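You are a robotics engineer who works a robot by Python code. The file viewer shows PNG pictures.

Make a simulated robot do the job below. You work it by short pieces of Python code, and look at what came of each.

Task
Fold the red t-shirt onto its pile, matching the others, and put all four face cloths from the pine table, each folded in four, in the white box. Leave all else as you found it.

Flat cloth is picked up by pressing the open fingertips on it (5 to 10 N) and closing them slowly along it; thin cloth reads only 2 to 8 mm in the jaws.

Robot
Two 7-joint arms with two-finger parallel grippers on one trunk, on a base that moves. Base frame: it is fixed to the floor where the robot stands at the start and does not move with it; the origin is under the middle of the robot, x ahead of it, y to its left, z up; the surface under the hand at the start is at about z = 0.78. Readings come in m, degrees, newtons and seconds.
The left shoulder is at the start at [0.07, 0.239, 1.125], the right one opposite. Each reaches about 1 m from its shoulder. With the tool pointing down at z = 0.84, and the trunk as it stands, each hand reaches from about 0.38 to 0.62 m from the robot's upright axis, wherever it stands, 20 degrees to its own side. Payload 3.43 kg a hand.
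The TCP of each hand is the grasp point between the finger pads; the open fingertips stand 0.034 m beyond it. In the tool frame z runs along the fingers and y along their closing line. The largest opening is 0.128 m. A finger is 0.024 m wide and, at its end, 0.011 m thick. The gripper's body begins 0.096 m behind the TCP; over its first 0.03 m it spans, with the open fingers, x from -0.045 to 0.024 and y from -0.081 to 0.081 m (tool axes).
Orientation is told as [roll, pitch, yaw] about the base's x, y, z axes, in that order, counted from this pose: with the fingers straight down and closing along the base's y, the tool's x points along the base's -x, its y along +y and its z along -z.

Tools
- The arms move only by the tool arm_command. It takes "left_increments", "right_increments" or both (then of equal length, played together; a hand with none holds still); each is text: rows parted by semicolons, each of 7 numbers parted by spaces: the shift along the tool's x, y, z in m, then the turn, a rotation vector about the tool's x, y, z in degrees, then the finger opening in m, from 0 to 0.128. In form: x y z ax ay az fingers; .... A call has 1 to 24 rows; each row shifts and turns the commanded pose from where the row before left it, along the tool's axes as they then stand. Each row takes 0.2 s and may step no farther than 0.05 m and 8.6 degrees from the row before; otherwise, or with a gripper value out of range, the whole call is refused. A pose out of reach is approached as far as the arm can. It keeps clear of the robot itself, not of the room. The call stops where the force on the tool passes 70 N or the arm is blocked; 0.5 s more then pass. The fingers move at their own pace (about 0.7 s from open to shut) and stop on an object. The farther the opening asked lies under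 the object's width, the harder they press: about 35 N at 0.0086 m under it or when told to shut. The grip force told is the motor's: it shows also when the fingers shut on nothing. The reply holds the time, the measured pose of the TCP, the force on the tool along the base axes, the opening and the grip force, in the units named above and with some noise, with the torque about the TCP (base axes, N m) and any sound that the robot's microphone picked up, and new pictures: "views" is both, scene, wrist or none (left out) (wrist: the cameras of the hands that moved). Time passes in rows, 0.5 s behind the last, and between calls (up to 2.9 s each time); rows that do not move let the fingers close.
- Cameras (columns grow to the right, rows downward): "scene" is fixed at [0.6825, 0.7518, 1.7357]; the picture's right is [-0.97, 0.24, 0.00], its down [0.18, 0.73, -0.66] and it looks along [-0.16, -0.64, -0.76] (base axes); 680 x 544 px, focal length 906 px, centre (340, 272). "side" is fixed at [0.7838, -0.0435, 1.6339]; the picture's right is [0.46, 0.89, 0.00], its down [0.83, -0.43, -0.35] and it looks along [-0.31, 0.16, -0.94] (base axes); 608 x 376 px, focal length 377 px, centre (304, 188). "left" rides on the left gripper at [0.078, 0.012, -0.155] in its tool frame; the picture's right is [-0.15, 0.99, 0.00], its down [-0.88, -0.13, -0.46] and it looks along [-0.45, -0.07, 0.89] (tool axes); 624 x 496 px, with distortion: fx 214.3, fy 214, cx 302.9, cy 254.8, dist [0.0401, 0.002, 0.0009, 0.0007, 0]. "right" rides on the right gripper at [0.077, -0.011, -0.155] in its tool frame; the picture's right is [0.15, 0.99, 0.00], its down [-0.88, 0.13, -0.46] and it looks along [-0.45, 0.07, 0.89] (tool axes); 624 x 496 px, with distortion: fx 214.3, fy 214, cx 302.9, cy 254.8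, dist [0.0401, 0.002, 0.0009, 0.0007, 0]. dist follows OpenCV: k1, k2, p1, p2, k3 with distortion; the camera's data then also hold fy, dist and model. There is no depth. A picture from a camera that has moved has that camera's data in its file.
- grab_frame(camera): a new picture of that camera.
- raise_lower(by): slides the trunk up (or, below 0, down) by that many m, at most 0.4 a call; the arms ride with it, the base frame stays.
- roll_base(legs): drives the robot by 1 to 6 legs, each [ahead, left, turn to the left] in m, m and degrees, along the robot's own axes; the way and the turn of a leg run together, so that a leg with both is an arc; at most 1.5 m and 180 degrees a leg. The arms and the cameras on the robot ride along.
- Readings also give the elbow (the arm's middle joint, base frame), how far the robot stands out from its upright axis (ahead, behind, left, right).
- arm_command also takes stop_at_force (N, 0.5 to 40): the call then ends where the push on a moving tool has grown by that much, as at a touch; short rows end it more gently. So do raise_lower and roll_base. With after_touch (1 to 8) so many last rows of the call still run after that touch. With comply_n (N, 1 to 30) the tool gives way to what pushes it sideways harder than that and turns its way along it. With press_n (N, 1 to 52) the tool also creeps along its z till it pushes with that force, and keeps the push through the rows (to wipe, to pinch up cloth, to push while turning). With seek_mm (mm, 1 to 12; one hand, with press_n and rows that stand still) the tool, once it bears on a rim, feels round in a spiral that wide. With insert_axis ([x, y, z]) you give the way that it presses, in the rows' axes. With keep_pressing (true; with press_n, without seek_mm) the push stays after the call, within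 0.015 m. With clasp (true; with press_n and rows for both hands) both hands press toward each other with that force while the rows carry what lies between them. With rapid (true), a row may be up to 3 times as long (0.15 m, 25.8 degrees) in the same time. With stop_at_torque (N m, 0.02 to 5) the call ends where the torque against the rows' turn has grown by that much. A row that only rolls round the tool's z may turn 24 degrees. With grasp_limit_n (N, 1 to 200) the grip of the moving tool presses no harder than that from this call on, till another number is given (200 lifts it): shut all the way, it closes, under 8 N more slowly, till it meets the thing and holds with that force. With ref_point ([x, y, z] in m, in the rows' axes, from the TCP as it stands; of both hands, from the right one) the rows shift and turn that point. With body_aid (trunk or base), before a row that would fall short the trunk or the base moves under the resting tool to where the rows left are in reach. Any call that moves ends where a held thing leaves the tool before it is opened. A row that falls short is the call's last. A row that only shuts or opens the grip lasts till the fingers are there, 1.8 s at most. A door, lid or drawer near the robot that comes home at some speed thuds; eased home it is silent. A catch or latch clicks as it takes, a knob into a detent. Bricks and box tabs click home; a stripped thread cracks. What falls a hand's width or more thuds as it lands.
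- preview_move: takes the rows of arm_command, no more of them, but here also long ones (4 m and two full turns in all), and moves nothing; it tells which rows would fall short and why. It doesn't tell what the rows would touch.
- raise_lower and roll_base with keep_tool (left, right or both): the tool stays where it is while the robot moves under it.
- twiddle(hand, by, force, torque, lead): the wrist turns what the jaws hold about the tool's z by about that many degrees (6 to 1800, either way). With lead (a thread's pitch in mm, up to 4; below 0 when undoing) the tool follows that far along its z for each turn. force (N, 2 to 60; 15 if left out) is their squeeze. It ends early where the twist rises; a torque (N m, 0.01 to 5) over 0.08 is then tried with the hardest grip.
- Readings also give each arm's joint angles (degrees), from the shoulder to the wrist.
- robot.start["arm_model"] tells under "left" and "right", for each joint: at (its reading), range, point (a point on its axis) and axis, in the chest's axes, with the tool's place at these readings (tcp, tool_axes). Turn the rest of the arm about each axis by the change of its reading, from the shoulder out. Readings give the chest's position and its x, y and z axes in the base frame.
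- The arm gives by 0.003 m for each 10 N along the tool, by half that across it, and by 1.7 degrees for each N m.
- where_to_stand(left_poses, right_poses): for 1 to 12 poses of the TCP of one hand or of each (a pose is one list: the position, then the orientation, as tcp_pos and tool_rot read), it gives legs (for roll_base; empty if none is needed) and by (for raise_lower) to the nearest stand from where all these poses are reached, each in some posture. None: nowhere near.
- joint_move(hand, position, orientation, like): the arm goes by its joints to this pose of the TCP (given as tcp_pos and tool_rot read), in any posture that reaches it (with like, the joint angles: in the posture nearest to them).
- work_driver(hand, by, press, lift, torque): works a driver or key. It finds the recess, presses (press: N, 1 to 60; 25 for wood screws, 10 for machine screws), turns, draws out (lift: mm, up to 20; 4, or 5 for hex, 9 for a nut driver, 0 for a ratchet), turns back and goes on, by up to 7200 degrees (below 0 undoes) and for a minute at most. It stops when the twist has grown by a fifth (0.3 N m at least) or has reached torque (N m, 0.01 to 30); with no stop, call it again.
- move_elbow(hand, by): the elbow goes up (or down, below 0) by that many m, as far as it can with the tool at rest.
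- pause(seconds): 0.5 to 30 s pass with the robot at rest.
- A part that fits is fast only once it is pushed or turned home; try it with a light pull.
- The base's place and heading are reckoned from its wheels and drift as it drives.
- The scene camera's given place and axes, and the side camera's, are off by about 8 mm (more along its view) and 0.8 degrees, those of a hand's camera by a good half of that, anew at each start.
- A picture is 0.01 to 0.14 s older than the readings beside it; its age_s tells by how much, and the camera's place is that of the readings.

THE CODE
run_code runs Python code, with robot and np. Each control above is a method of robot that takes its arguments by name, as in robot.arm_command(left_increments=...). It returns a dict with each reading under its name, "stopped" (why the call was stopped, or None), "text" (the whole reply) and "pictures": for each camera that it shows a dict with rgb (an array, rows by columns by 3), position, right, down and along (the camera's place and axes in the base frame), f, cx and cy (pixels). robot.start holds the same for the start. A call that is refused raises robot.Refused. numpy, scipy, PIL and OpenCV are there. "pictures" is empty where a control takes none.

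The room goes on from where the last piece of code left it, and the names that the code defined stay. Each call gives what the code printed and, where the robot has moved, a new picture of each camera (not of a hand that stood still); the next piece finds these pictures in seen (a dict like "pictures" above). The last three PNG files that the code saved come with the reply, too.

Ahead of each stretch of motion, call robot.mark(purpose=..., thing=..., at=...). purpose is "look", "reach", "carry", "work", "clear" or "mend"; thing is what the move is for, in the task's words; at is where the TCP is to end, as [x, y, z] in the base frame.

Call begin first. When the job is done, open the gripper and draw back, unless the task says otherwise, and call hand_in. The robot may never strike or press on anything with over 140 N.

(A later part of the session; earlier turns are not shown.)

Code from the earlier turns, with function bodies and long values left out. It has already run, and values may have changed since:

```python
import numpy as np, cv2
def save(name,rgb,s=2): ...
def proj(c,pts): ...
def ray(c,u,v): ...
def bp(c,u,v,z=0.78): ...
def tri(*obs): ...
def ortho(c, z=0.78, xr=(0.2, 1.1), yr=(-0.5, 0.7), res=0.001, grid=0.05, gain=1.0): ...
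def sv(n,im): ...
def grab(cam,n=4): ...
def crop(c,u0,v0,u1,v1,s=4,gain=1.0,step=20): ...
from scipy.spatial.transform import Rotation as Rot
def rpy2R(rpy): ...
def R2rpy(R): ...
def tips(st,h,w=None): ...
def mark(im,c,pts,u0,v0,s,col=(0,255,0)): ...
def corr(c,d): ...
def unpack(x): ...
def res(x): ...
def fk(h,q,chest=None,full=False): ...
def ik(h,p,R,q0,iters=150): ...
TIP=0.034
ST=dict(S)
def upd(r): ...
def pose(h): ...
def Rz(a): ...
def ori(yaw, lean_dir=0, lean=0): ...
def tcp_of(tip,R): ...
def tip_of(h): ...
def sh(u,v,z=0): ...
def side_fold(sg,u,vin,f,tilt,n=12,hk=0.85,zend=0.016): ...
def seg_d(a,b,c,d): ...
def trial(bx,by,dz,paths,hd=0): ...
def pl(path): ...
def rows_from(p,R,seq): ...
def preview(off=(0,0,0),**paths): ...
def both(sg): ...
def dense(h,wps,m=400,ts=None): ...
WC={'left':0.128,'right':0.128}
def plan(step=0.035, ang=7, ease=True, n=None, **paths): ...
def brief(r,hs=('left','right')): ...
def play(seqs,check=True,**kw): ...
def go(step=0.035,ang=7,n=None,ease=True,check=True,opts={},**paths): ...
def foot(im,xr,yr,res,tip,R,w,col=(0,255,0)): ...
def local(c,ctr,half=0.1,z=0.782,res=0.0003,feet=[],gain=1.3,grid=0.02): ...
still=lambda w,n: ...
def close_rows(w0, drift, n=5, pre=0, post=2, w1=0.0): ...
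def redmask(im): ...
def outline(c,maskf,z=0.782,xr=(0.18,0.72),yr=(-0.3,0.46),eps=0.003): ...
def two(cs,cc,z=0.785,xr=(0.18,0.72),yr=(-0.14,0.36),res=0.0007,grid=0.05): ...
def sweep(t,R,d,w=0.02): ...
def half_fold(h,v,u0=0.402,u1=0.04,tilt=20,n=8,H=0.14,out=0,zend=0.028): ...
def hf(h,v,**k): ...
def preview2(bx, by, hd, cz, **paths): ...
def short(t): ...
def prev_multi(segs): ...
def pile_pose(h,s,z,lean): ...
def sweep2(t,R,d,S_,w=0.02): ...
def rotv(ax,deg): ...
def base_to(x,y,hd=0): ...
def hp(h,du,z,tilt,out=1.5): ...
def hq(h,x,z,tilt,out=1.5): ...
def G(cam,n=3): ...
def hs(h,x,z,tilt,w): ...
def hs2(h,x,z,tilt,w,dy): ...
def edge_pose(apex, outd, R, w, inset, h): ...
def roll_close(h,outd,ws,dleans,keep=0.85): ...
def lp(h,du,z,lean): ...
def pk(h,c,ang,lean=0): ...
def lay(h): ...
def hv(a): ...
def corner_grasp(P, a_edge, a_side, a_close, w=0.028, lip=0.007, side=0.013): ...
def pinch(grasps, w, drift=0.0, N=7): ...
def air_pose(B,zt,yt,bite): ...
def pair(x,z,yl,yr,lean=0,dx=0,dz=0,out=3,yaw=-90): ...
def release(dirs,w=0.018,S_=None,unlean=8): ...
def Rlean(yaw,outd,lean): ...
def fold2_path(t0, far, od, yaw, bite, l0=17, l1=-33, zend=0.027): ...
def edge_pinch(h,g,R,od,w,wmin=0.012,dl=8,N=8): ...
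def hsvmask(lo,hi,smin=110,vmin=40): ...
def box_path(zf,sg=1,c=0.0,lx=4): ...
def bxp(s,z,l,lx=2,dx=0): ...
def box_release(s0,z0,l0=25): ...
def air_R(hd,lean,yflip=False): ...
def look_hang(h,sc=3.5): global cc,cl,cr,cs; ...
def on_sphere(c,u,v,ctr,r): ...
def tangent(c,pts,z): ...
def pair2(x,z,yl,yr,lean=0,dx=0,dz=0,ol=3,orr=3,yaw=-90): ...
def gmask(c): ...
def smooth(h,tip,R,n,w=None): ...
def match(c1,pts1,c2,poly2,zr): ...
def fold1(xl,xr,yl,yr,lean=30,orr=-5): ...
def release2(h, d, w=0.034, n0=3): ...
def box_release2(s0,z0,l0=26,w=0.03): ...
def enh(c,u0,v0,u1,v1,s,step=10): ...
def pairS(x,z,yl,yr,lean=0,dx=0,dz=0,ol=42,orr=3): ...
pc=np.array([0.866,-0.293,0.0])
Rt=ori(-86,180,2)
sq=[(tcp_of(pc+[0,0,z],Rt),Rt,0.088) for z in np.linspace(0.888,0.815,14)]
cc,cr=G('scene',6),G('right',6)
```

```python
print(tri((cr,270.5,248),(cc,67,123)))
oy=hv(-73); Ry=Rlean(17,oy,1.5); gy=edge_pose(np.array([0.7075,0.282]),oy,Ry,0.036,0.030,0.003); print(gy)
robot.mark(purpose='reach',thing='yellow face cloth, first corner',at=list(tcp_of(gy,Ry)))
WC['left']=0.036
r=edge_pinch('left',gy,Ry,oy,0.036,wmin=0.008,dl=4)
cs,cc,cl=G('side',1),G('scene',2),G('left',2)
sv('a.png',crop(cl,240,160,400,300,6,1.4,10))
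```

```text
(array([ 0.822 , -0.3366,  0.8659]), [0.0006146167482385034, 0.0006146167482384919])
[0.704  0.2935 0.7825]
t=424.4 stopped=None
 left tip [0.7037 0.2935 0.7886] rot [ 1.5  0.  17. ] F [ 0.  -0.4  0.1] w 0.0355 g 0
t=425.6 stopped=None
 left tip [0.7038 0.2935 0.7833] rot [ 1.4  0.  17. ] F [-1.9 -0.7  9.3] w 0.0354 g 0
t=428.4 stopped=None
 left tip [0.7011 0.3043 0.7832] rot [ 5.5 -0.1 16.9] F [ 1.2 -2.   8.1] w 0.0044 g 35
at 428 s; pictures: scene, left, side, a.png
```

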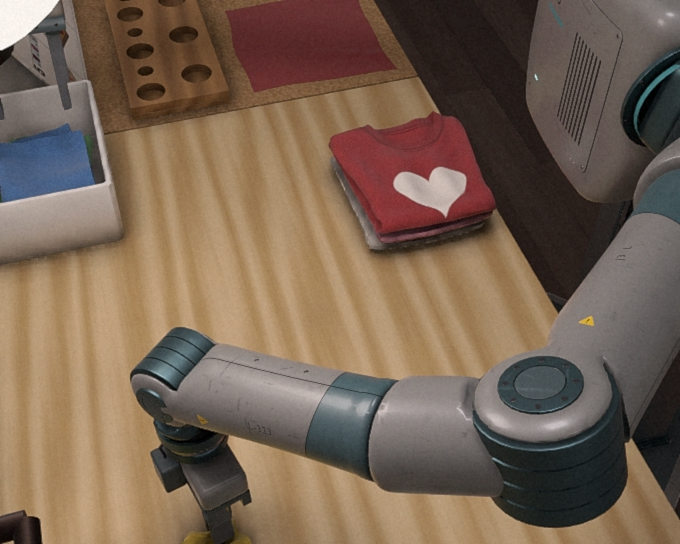

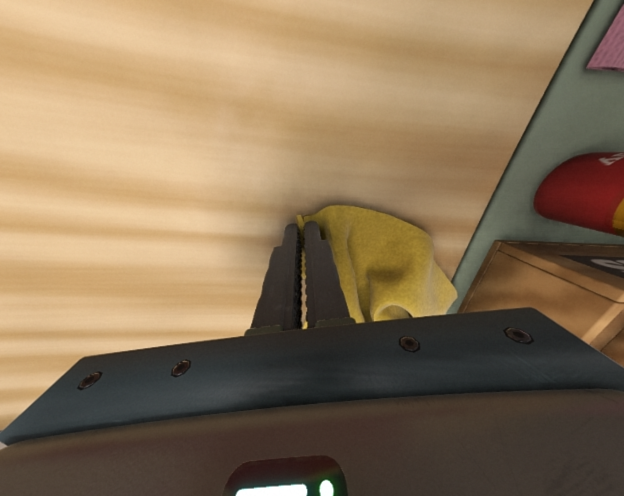

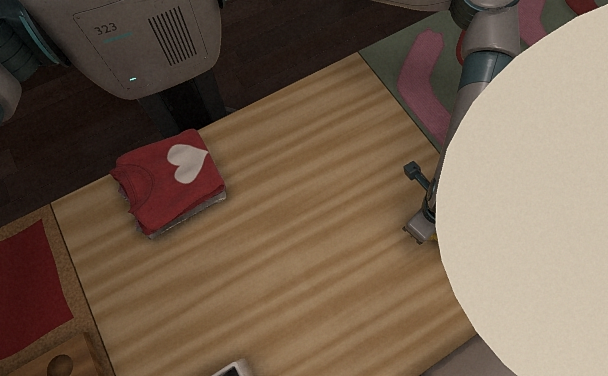

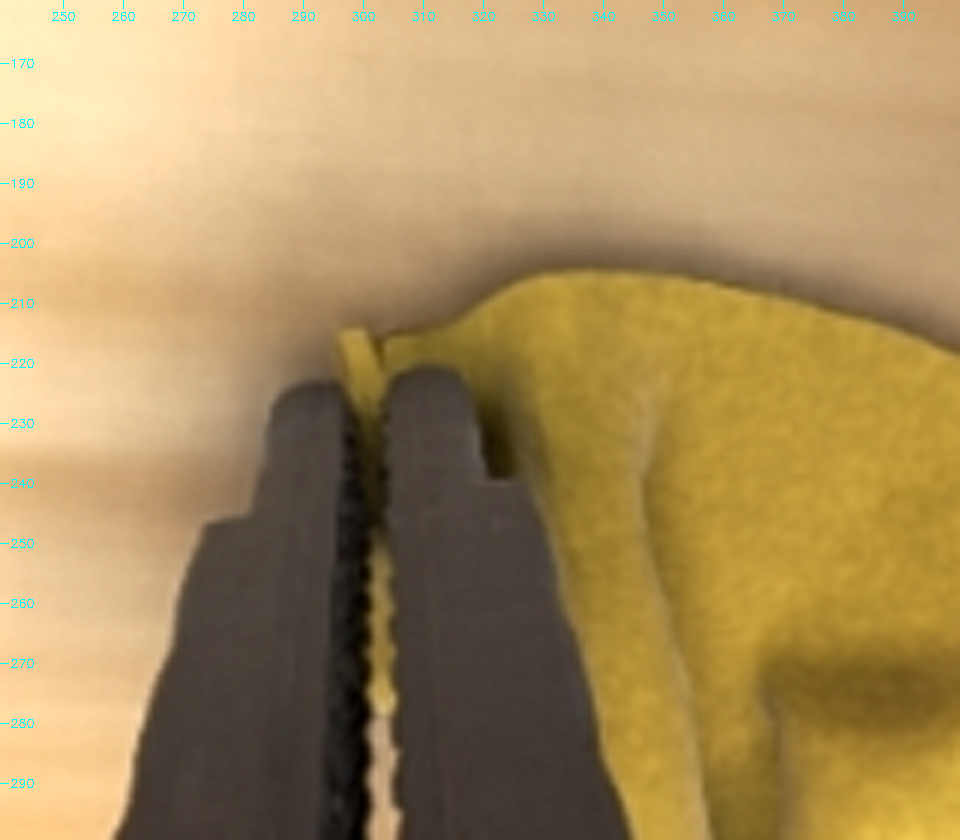

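```python
Lw=[(np.array([0.694,0.285,0.86]),ori(26,90,2),0),(np.array([0.655,0.205,0.985]),ori(52,90,11),0),(np.array([0.61,0.12,1.098]),ori(79,88,21),0),(np.array([0.595,0.09,1.116]),ori(86,88,24),0)]
Rw=[(np.array([0.80,-0.235,0.948]),ori(-86,180,3),0.06),(np.array([0.70,-0.165,0.945]),air_R(92,25,True),0.04),(np.array([0.635,-0.12,0.935]),air_R(89,55,True),0.03),(np.array([0.615,-0.105,0.93]),air_R(88,66,True),0.03)]
WC['right']=0.076
sq=plan(step=0.024,ang=6,left=Lw,right=Rw)
robot.mark(purpose='work',thing='yellow face cloth, let it hang by one corner',at=list(sq['left'][-1][0]))
r=play(sq); upd(robot.pause(seconds=1.0)); look_hang('left')
```

```text
t=433.6 stopped=None
 left tip [0.595  0.0908 1.1127] rot [-0.8 24.  85.7] F [ 0.8 -0.7 -0.6] w 0.0043 g 36
 right tip [ 0.6142 -0.1043  0.9296] rot [ -0.1  66.1 -92. ] F [ 5.3  7.1 -1.2] w 0.0306 g 0
at 435 s; pictures: scene, right, left, side, a.png, b.png
```

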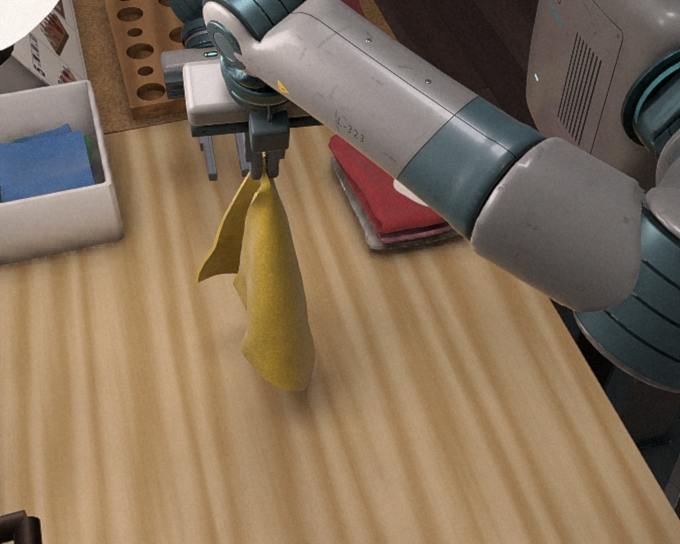

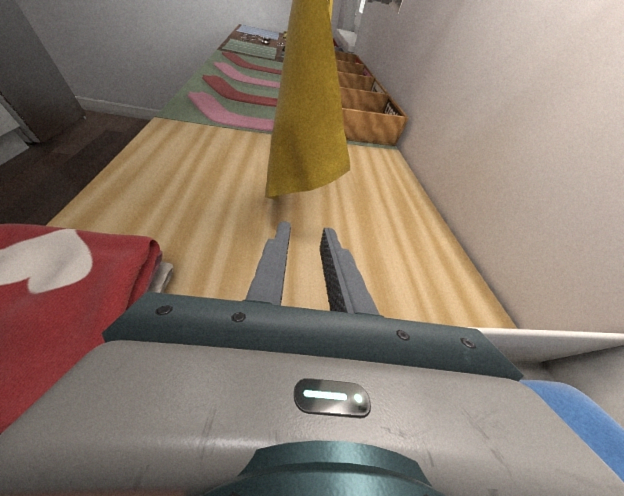

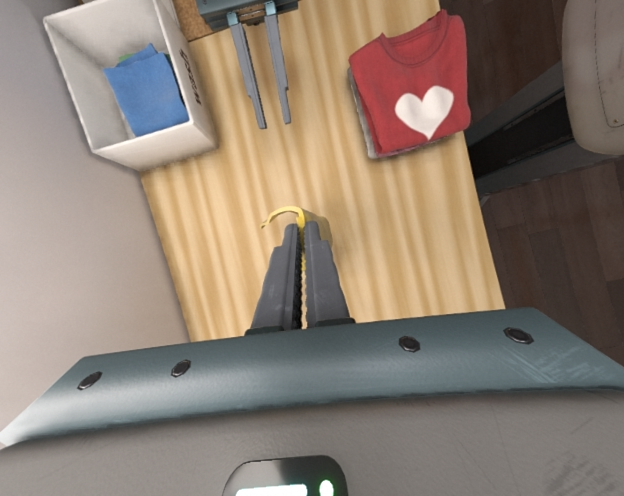

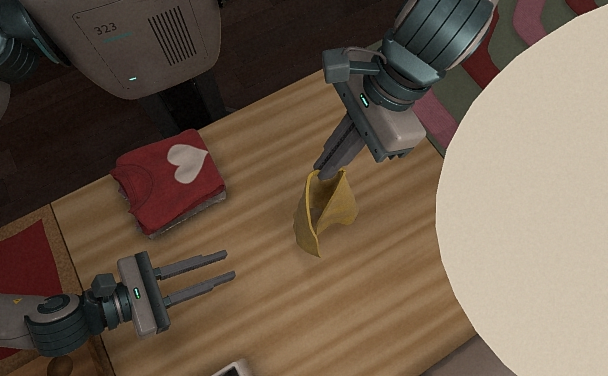

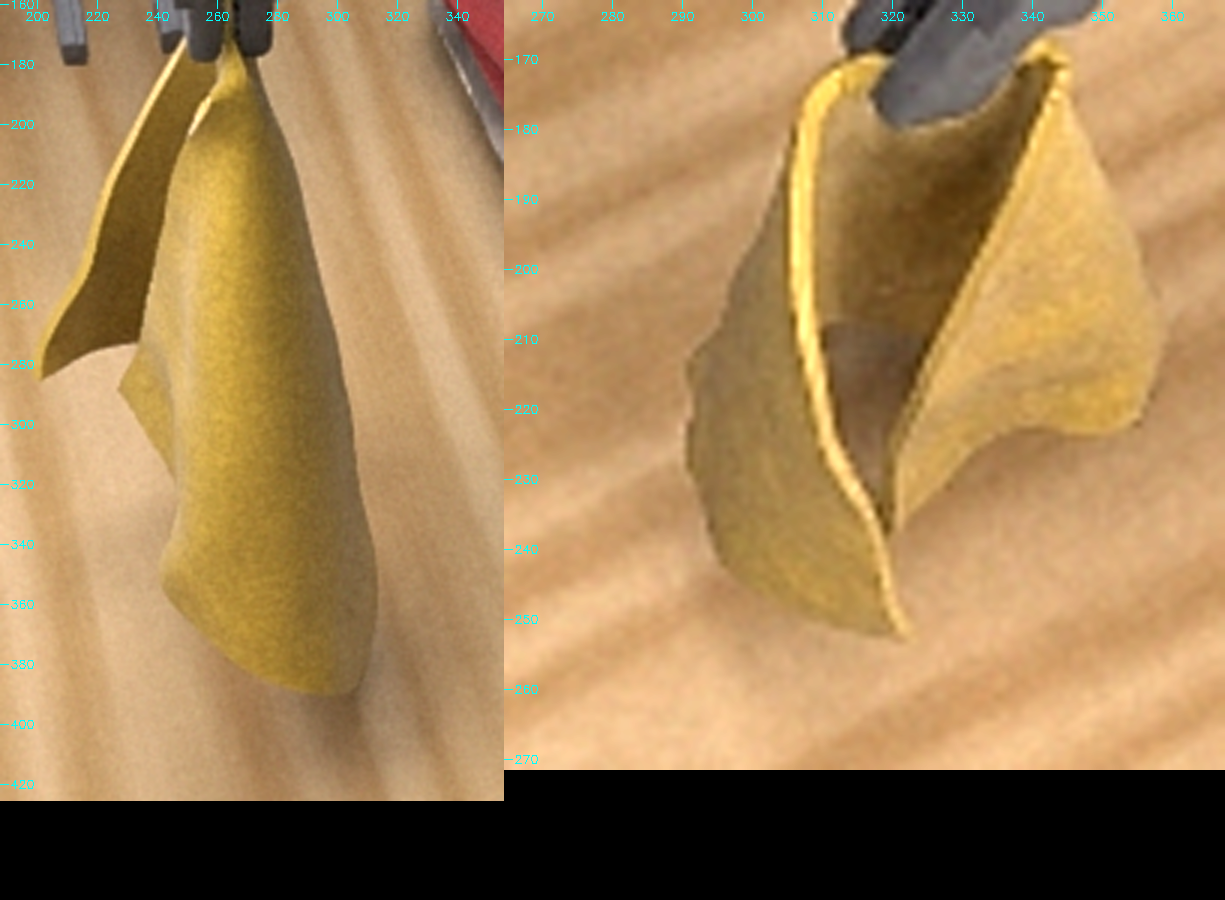

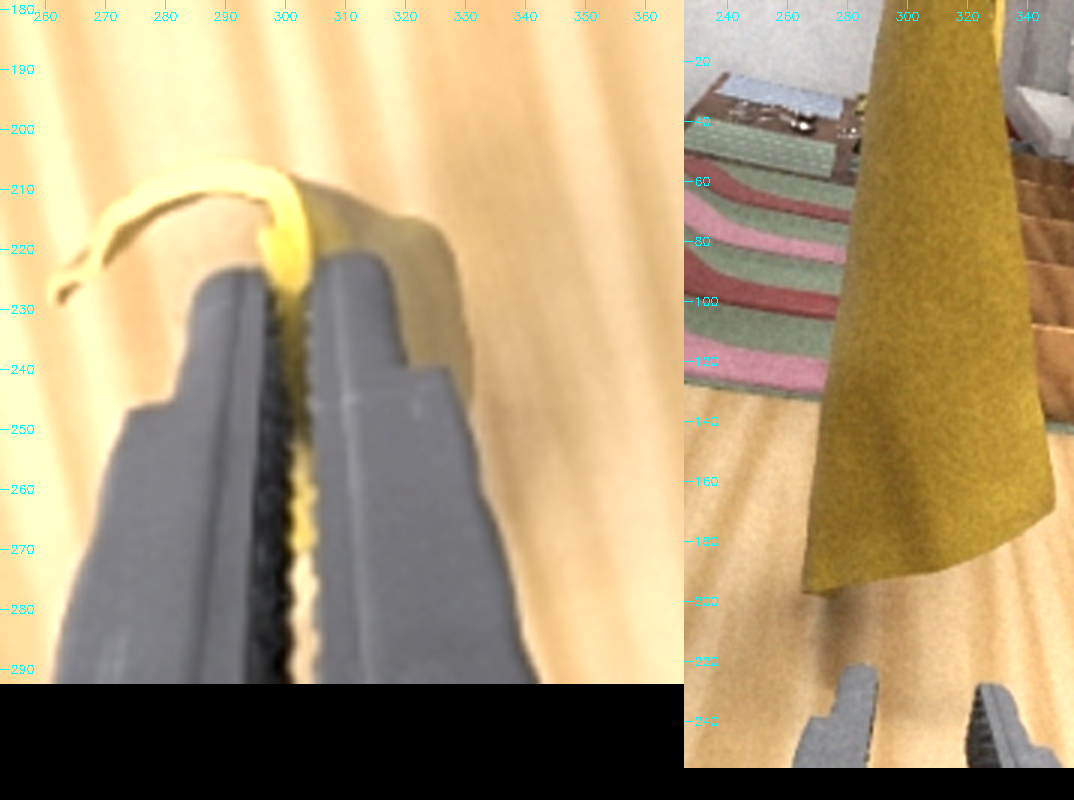

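```python
cs,cc,cl,cr=G('side',1),G('scene',1),G('left',1),G('right',1)
Bp,e=tri((cs,322,252),(cc,201,285),(cl,262,229),(cr,349,169)); print('B',Bp,e)
print('D',tri((cs,319.5,238),(cc,227,289)))
print('lower'); _=match(cs,[(315,251.5),(308,249.5),(301,246),(296,241),(292,230)],cr,[(349,169),(338,176),(325,183),(310,189),(295,192),(280,195),(266,197)],(0.84,0.95))
print('upper'); _=match(cs,[(319,245),(317,236),(312,228),(309,215)],cc,[(201,285),(203,272),(210,260),(217,245),(222,220),(234,195)],(0.88,1.1))
s=smooth('left',[0.595,0.04,1.105],ori(-28,-28,24),24)
for p,R,w in s[::2]+[s[-1]]:
    wr=p-R[:,2]*0.256; print(round(float(wr[2]),3),round(float(np.hypot(wr[0]-0.85,wr[1]-0.19)),3),end=' | ')
sv('a.png',np.hstack([crop(cs,280,160,370,270,7,1.8,10),crop(cc,180,160,330,400,3,1.4,20)[:720].repeat(1,0) if False else cv2.copyMakeBorder(crop(cc,180,160,330,400,3,1.4,20),0,50,0,0,0)]))
```

```text
B [0.6766 0.0595 0.9173] [0.0034316092427445584, 0.0014283950400768692, 0.00023007884013234825, 0.004700806731413533]
D (array([0.6465, 0.0699, 0.9129]), [0.0001974847693329263, 0.00019748476933312408])
lower
(315, 251.5) [0.6646 0.0504 0.907 ] 0.06
(308, 249.5) [0.6549 0.0402 0.907 ] 0.17
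(301, 246) [0.6418 0.0317 0.903 ] 0.09
(296, 241) [0.627  0.0281 0.896 ] 0.21
(292, 230) [0.5997 0.0326 0.881 ] 0.19
upper
(319, 245) [0.664  0.0576 0.948 ] 0.14
(317, 236) [0.6524 0.0586 0.973 ] 0.02
(312, 228) [0.6422 0.0531 1.004 ] 0.2
(309, 215) [0.6281 0.054  1.038 ] 0.24
1.378 0.249 | 1.378 0.244 | 1.378 0.232 | 1.378 0.213 | 1.378 0.189 | 1.377 0.17 | 1.376 0.169 | 1.375 0.188 | 1.373 0.213 | 1.371 0.234 | 1.371 0.247 | 1.37 0.253 | 1.37 0.255 |
at 438 s; pictures: a.png
```

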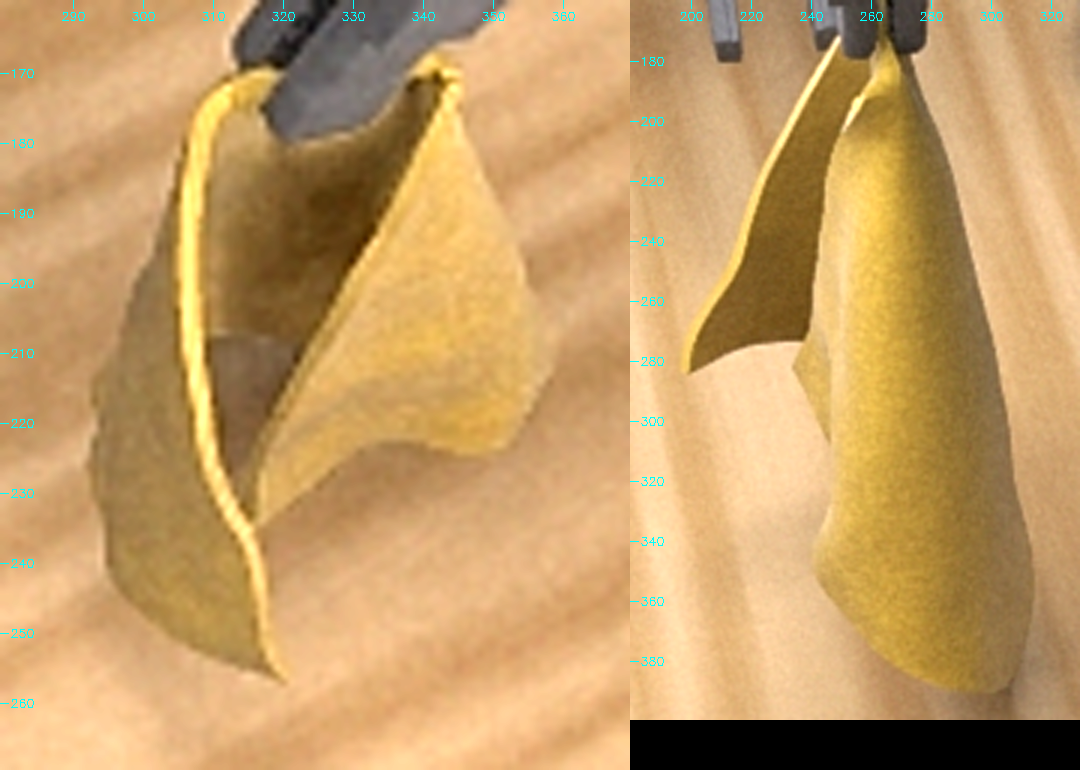

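```python
t0=tip_of('left'); t1=np.array([0.618,0.052,1.098]); s=[]; n=24
for i in range(1,n+1):
    f=i/n; f=f-np.sin(2*np.pi*f)/(2*np.pi)*0.6; yw=85.7-113*f; R=ori(yw,yw+2*(1-f),24-17*np.sin(np.pi*f)-2*f)
    s.append((tcp_of(t0+(t1-t0)*np.array([f**3,min(1,1.3*f),f**3]),R),R,0))
print([round(float(np.hypot(*((p-R[:,2]*0.256)[:2]-[0.85,0.19]))),3) for p,R,w in s])
print(max(np.degrees(Rot.from_matrix(a[1].T@b[1]).magnitude()) for a,b in zip(s[:-1],s[1:])))
robot.mark(purpose='work',thing='yellow face cloth, turn its next corner to the right hand',at=list(s[-1][0]))
r=play({'left':s}); upd(robot.pause(seconds=1.5)); look_hang('left')
```

```text
[0.247, 0.243, 0.239, 0.235, 0.232, 0.23, 0.231, 0.233, 0.238, 0.244, 0.249, 0.251, 0.25, 0.246, 0.241, 0.236, 0.23, 0.227, 0.225, 0.225, 0.226, 0.228, 0.229, 0.232]
7.518668474157056
t=444.3 stopped=None
 left tip [0.6185 0.0525 1.0974] rot [  0.3  21.8 -27.1] F [ 0.6 -0.4 -0.3] w 0.0042 g 35
at 446 s; pictures: scene, left, side, a.png, b.png
```

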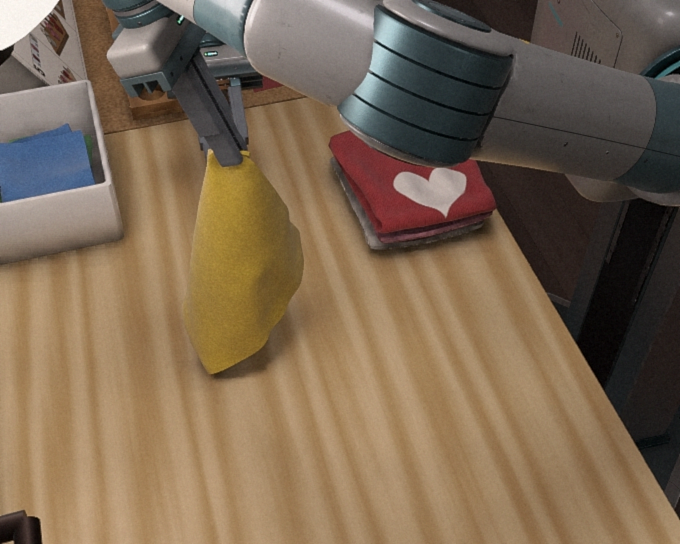

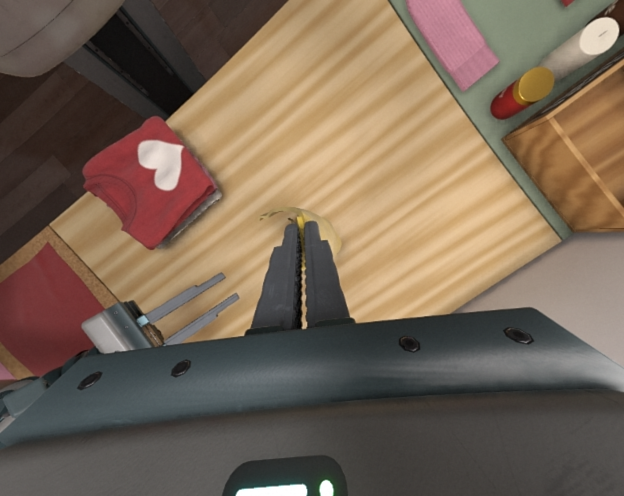

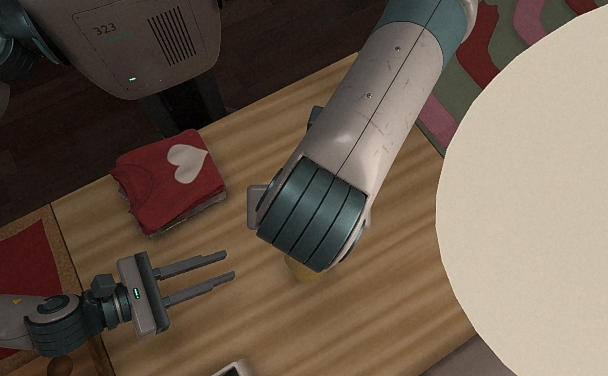

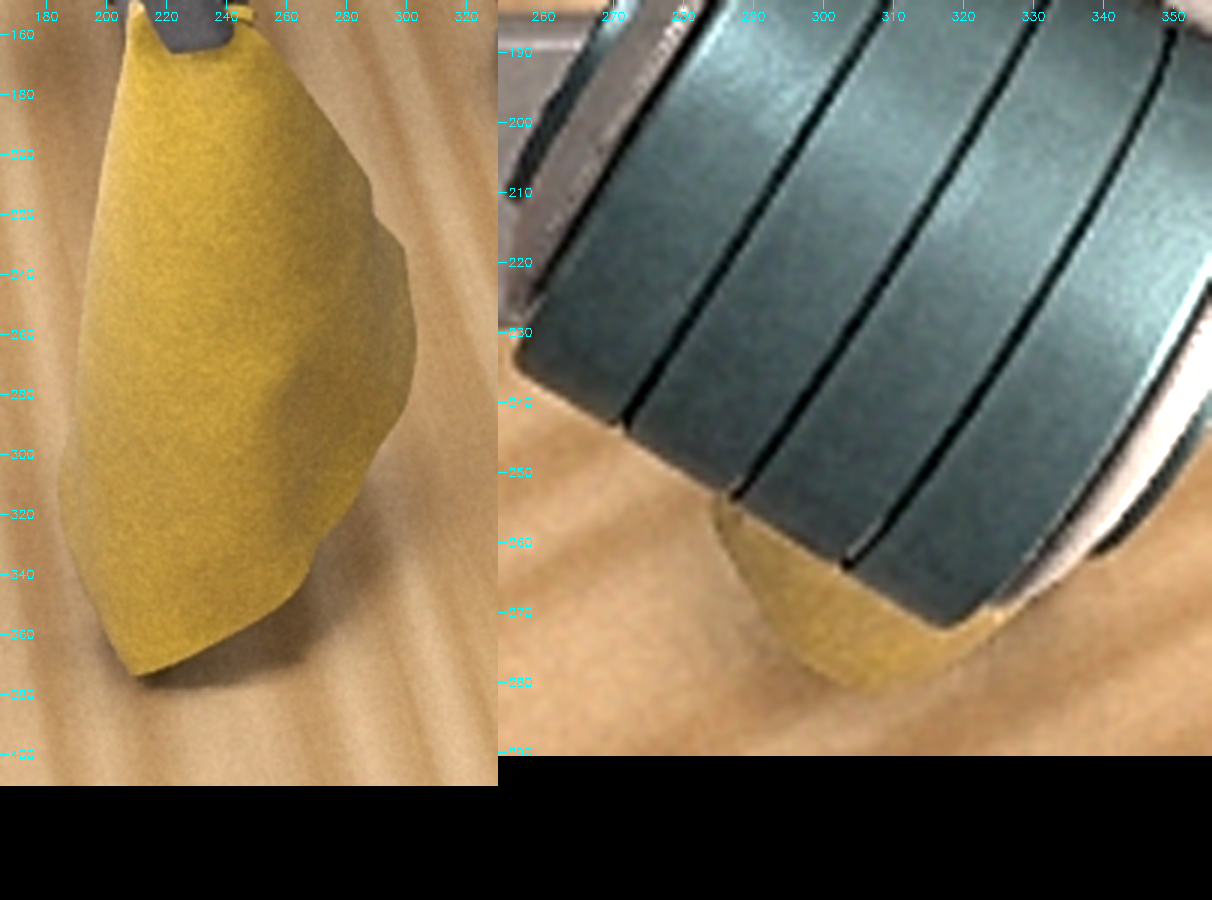

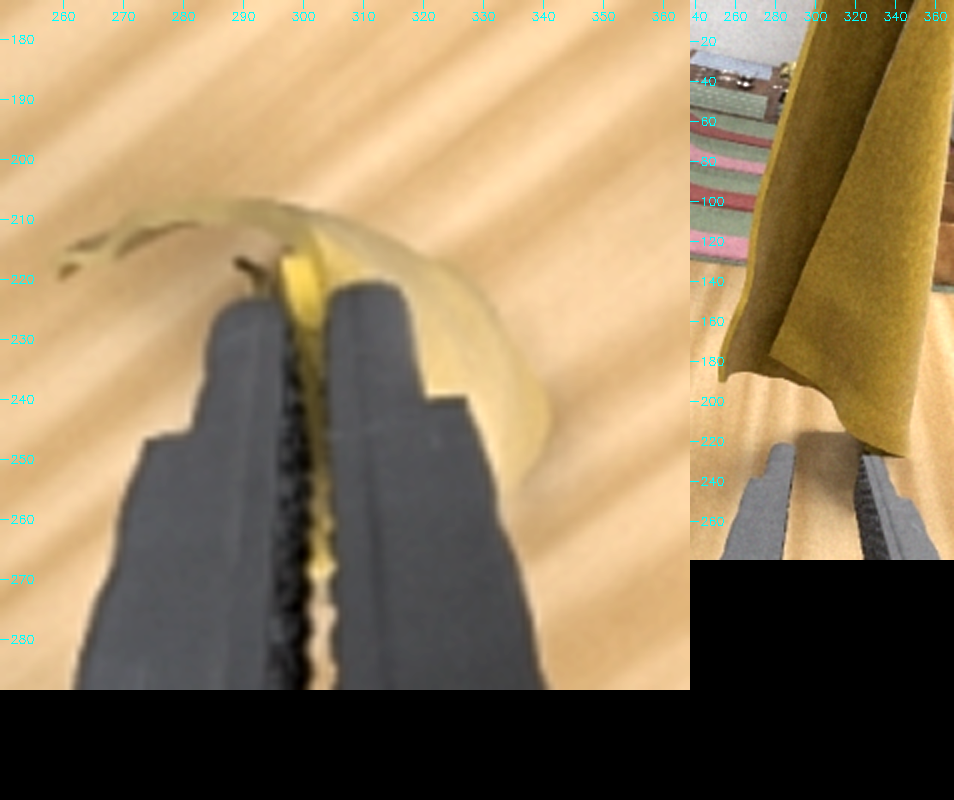

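```python
tr=[]
for i in range(10):
    c=G('right',1); h=cv2.cvtColor(c['rgb'],cv2.COLOR_RGB2HSV); m=((h[...,1]>175)&(h[...,0]>17)&(h[...,0]<32))[160:205,235:280]; ys,xs=np.nonzero(m); j=np.argmin(xs-0.6*ys); tr.append((int(xs[j]+235),int(ys[j]+160)))
print(tr)
cc,cl,cr=G('scene',2),G('left',3),G('right',3)
sv('a.png',np.hstack([crop(cl,245,185,325,265,9,1.1,10),crop(cr,235,110,325,200,8,1.5,10)]))
Bp,e=tri((cr,253,190),(cl,259.5,219.5)); print('B',Bp,e, np.linalg.norm(Bp-tip_of('left')))
print('D',tri((cr,277,177),(cl,288.5,216.5)))
print('upper'); _=match(cr,[(255,178),(259,165),(265,150),(267,135),(272,110),(279,80)],cl,[(259.5,219.5),(260,215),(265,213),(269,212),(272,209),(280,207.5),(290,207.5),(299,210)],(0.86,1.1))
print('lower'); _=match(cr,[(258,186),(264,185.5),(272,187),(281,189)],cl,[(259.5,219.5),(263,218),(269,215.5),(275,212.5),(282,210.5),(292,211)],(0.84,0.95))
```

```text
[(255, 170), (264, 185), (253, 190), (265, 185), (253, 189), (253, 180), (252, 187), (252, 182), (253, 182), (262, 185)]
B [ 0.5478 -0.0037  0.9023] [0.0010544996808260398, 0.001054499680826031] 0.21511497138028987
D (array([0.5744, 0.0416, 0.8982]), [0.0003047226363511387, 0.00030472263635082246])
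upper
(255, 178) [0.5472 0.0129 0.91  ] 0.05
(259, 165) [0.552  0.0188 0.926 ] 0.06
(265, 150) [0.5577 0.0363 0.938 ] 0.09
(267, 135) [0.5603 0.0361 0.957 ] 0.07
(272, 110) [0.5657 0.0378 0.984 ] 0.26
(279, 80) [0.5722 0.0413 1.011 ] 0.8
lower
(258, 186) [0.5515 0.0089 0.901 ] 0.03
(264, 185.5) [0.556  0.0368 0.884 ] 0.07
(272, 187) [0.5668 0.0517 0.873 ] 0.22
(281, 189) [0.5814 0.051  0.872 ] 8.02
at 446 s; pictures: a.png
```

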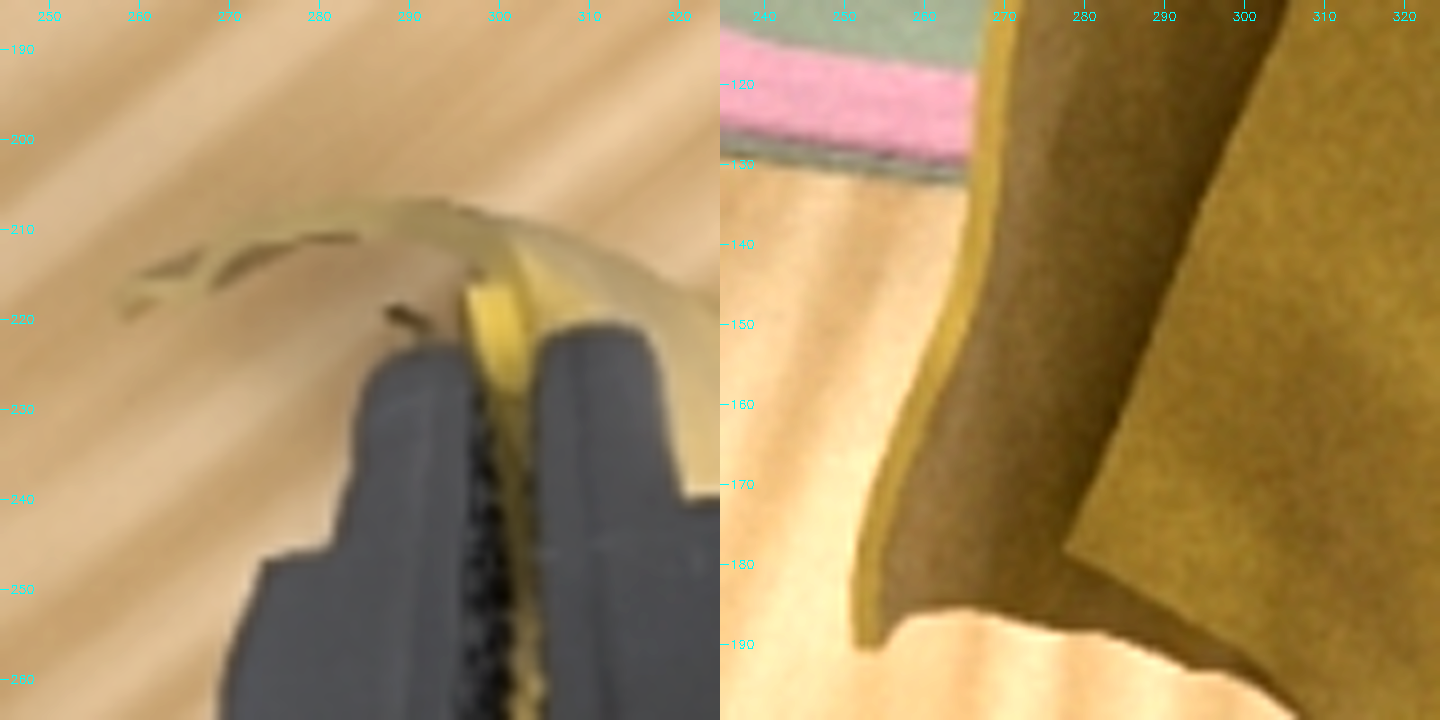

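```python
Rg=air_R(84,63,True); gB=np.array([0.5525,0.023,0.902])
robot.mark(purpose='reach',thing='yellow face cloth, second corner',at=list(tcp_of(gB,Rg)))
WC['right']=0.03
sq=plan(step=0.02,right=[(gB-Rg[:,2]*0.065,Rg,0.03),(gB-Rg[:,2]*0.03,Rg,0.03),(gB,Rg,0.03)])['right']
sq+=[(sq[-1][0],Rg,w) for w in(0.015,0,0,0)]
r=play({'right':sq})
cs,cc,cl,cr=G('side',1),G('scene',1),G('left',2),G('right',2)
sv('a.png',np.hstack([crop(cl,215,170,315,270,7,1.2,10),crop(cr,260,170,360,270,7,1.5,10)]))
```

```text
t=450.2 stopped=None
 right tip [0.5528 0.0227 0.9017] rot [  0.3  62.8 -95.8] F [ 5.   6.4 -1.3] w 0.0031 g 35
at 450 s; pictures: scene, right, side, a.png
```

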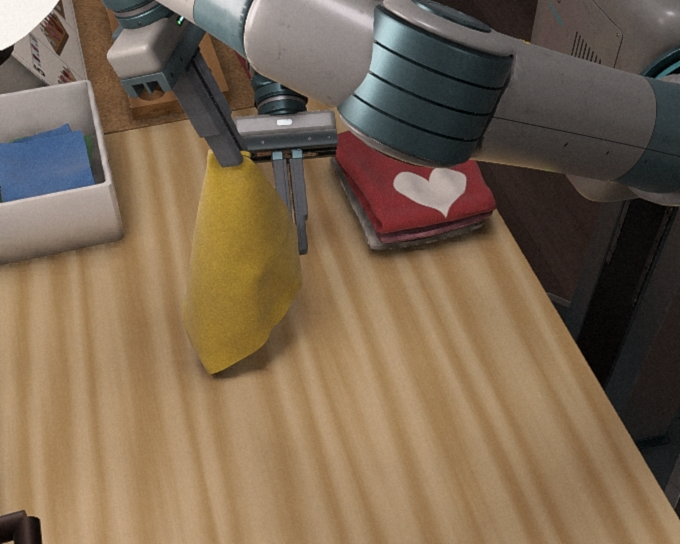

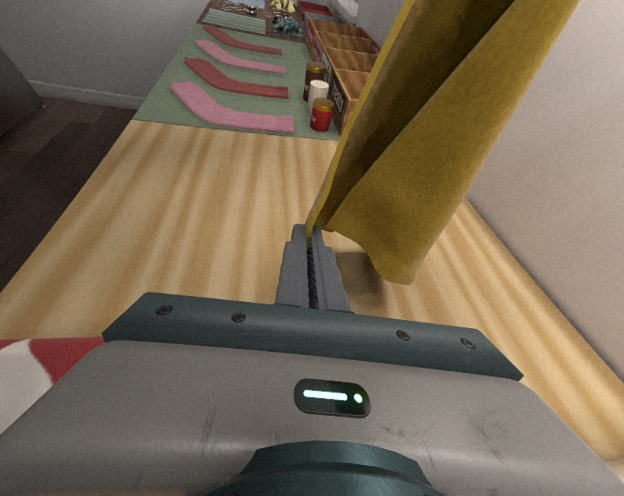

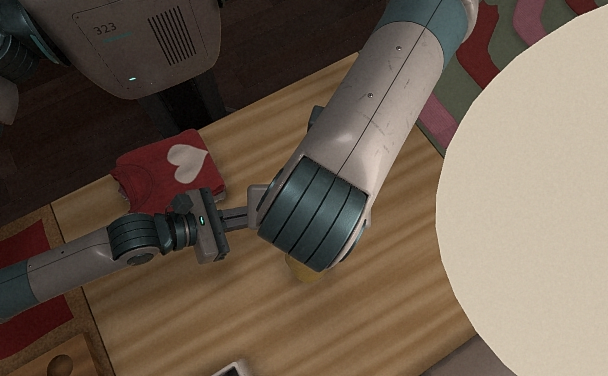

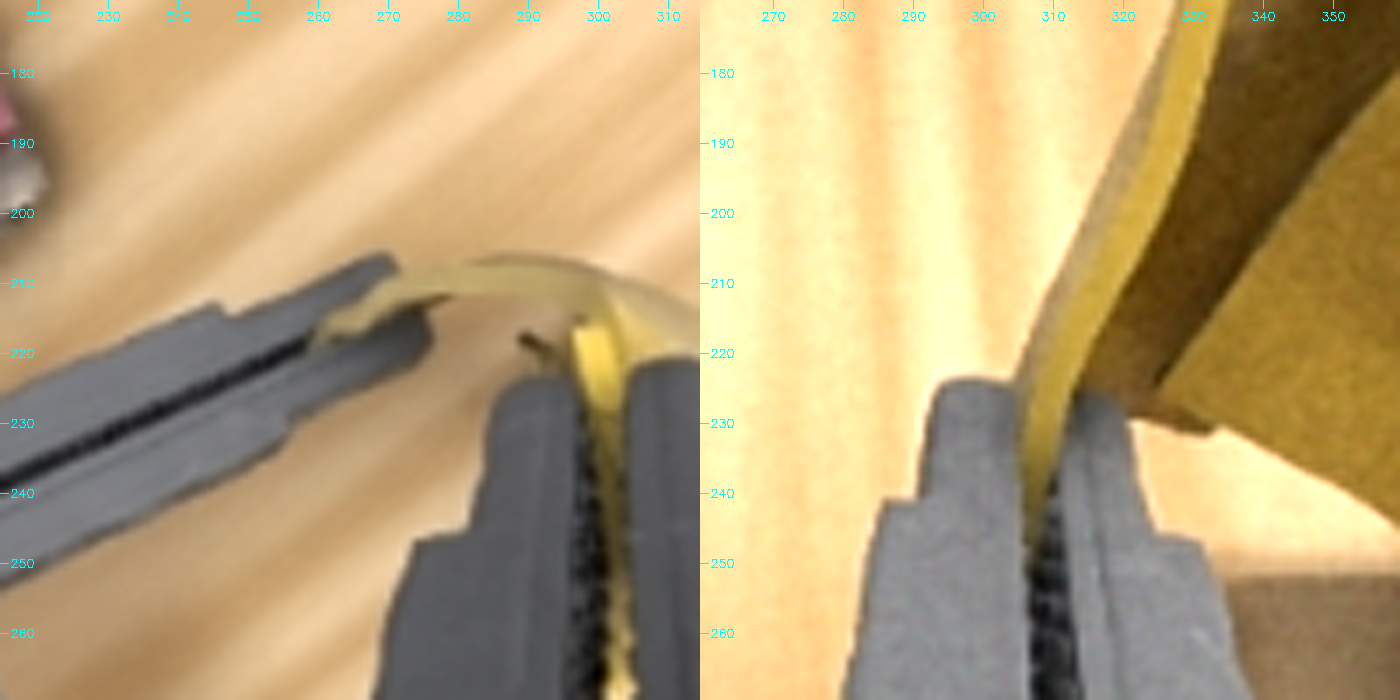

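```python
Lw=[];Rw=[]
for a,yw,ld,ll,off,hd,lr in [((0.603,0.066,1.103),8,5,10,(-0.045,-0.085,-0.183),86,56),((0.602,0.085,1.103),46,62,12,(-0.025,-0.152,-0.137),88,40),((0.632,0.098,1.083),77,92,28,(-0.008,-0.197,-0.064),89,18)]:
    a=np.array(a); Lw.append((a,ori(yw,ld,ll),0)); Rw.append((a+off,air_R(hd,lr,True),0))
l,r_=pairS(0.69,1.040,0.102,-0.109,lean=-10,dz=0.004); Lw.append(l); Rw.append(r_)
sq=plan(step=0.025,ang=7,left=Lw,right=Rw)
print(len(sq['left']),[round(float(np.linalg.norm((a[0]+TIP*a[1][:,2])-(b[0]+TIP*b[1][:,2]))),3) for a,b in zip(sq['left'],sq['right'])])
cl_=[(round(float(np.hypot(*((p-R[:,2]*0.256)[:2]-[0.85,0.19]))),3),round(float((p-R[:,2]*0.256)[2]),3)) for p,R,w in sq['left']]; print(cl_)
assert all(d>0.218 or z<1.36 for d,z in cl_)
robot.mark(purpose='work',thing='yellow face cloth, spread it by two corners',at=list(sq['right'][-1][0]))
r=play(sq)
cs,cc,cl,cr=G('side',1),G('scene',1),G('left',1),G('right',1)
sv('a.png',np.hstack([crop(cs,220,190,380,330,5,1.8,10),crop(cc,130,220,280,400,4,1.4,20)[:700]]))
```

```text
21 [0.209, 0.209, 0.208, 0.208, 0.207, 0.207, 0.206, 0.206, 0.205, 0.205, 0.206, 0.206, 0.206, 0.206, 0.206, 0.207, 0.207, 0.208, 0.209, 0.21, 0.211]
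[(0.229, 1.369), (0.225, 1.374), (0.223, 1.379), (0.224, 1.383), (0.226, 1.386), (0.23, 1.389), (0.226, 1.389), (0.222, 1.388), (0.221, 1.388), (0.221, 1.388), (0.223, 1.387), (0.225, 1.386), (0.222, 1.38), (0.221, 1.372), (0.222, 1.362), (0.224, 1.35), (0.228, 1.336), (0.229, 1.309), (0.227, 1.281), (0.225, 1.262), (0.224, 1.252)]
t=455.8 stopped=None
 left tip [0.689  0.1017 1.0395] rot [-13.   41.5  81.3] F [ 0.7 -0.9 -0.3] w 0.0043 g 35
 right tip [ 0.6907 -0.1074  1.0429] rot [ 10.    2.9 -89.4] F [0.8 0.1 0. ] w 0.0031 g 35
at 456 s; pictures: scene, right, left, side, a.png
```

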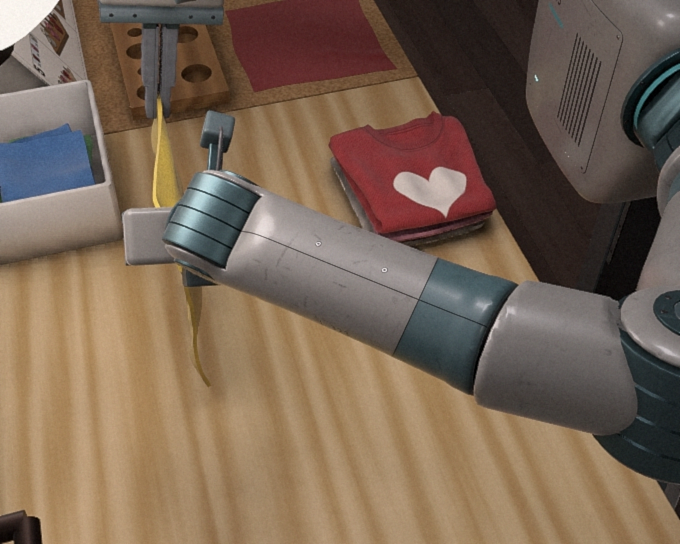

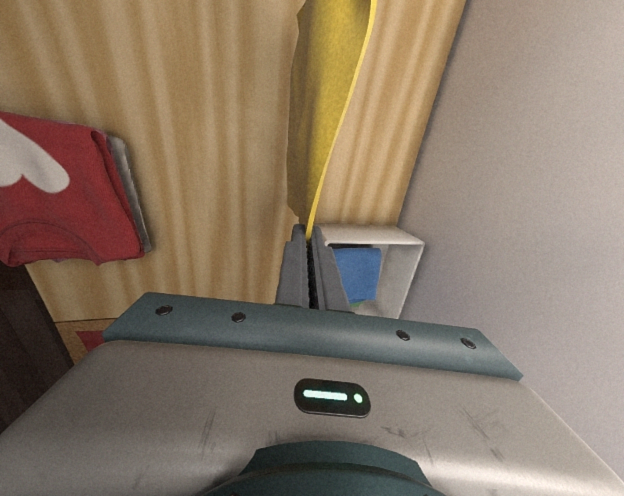

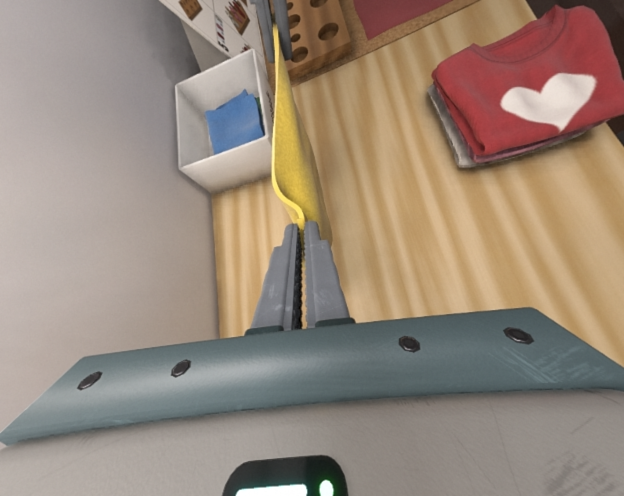

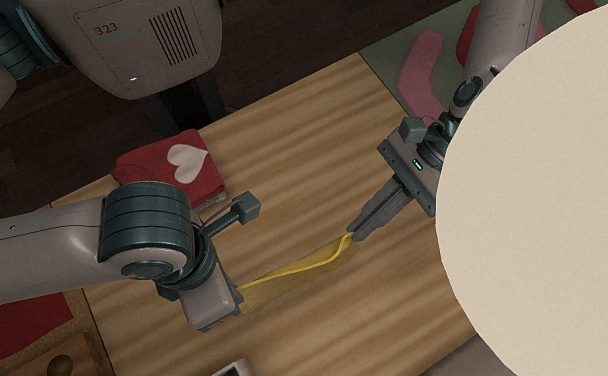

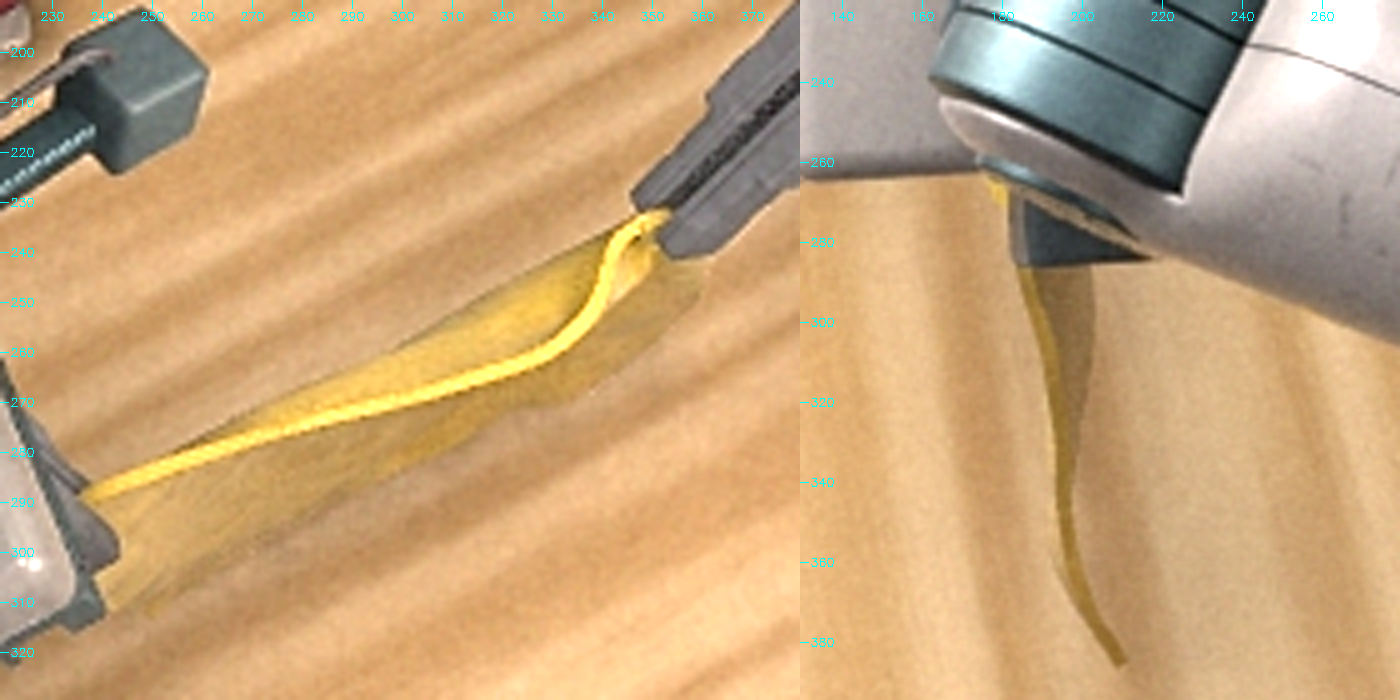

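```python
W=[pairS(x,z-0.002,0.104,-0.110,lean=ln,dz=0.004) for x,z,ln in[(0.678,1.022,-10),(0.643,1.004,-9),(0.588,0.964,-7),(0.533,0.915,-4),(0.48,0.868,0)]]
robot.mark(purpose='work',thing='yellow face cloth, lay and fold in half',at=list(tcp_of(W[-1][1][0],W[-1][1][1])))
r=go(step=0.025,left=[w[0] for w in W],right=[w[1] for w in W])
cs,cc,cl,cr=G('side',3),G('scene',3),G('left',2),G('right',2)
sv('a.png',two(cs,cc,0.784,(0.42,0.76),(-0.2,0.2),0.0005,0.02))
sv('b.png',np.hstack([crop(cs,270,140,370,240,7,1.8,10),crop(cl,240,160,340,260,7,1.2,10)]))
```

```text
t=459.5 stopped=None
 left tip [0.4804 0.1024 0.8666] rot [ 0.2 41.8 90.3] F [ 0.5 -1.3 -0.1] w 0.0043 g 35
 right tip [ 0.4794 -0.1109  0.8709] rot [  0.    3.2 -90. ] F [ 0.8  1.  -0.4] w 0.0030 g 35
at 459 s; pictures: scene, right, left, side, a.png, b.png
```

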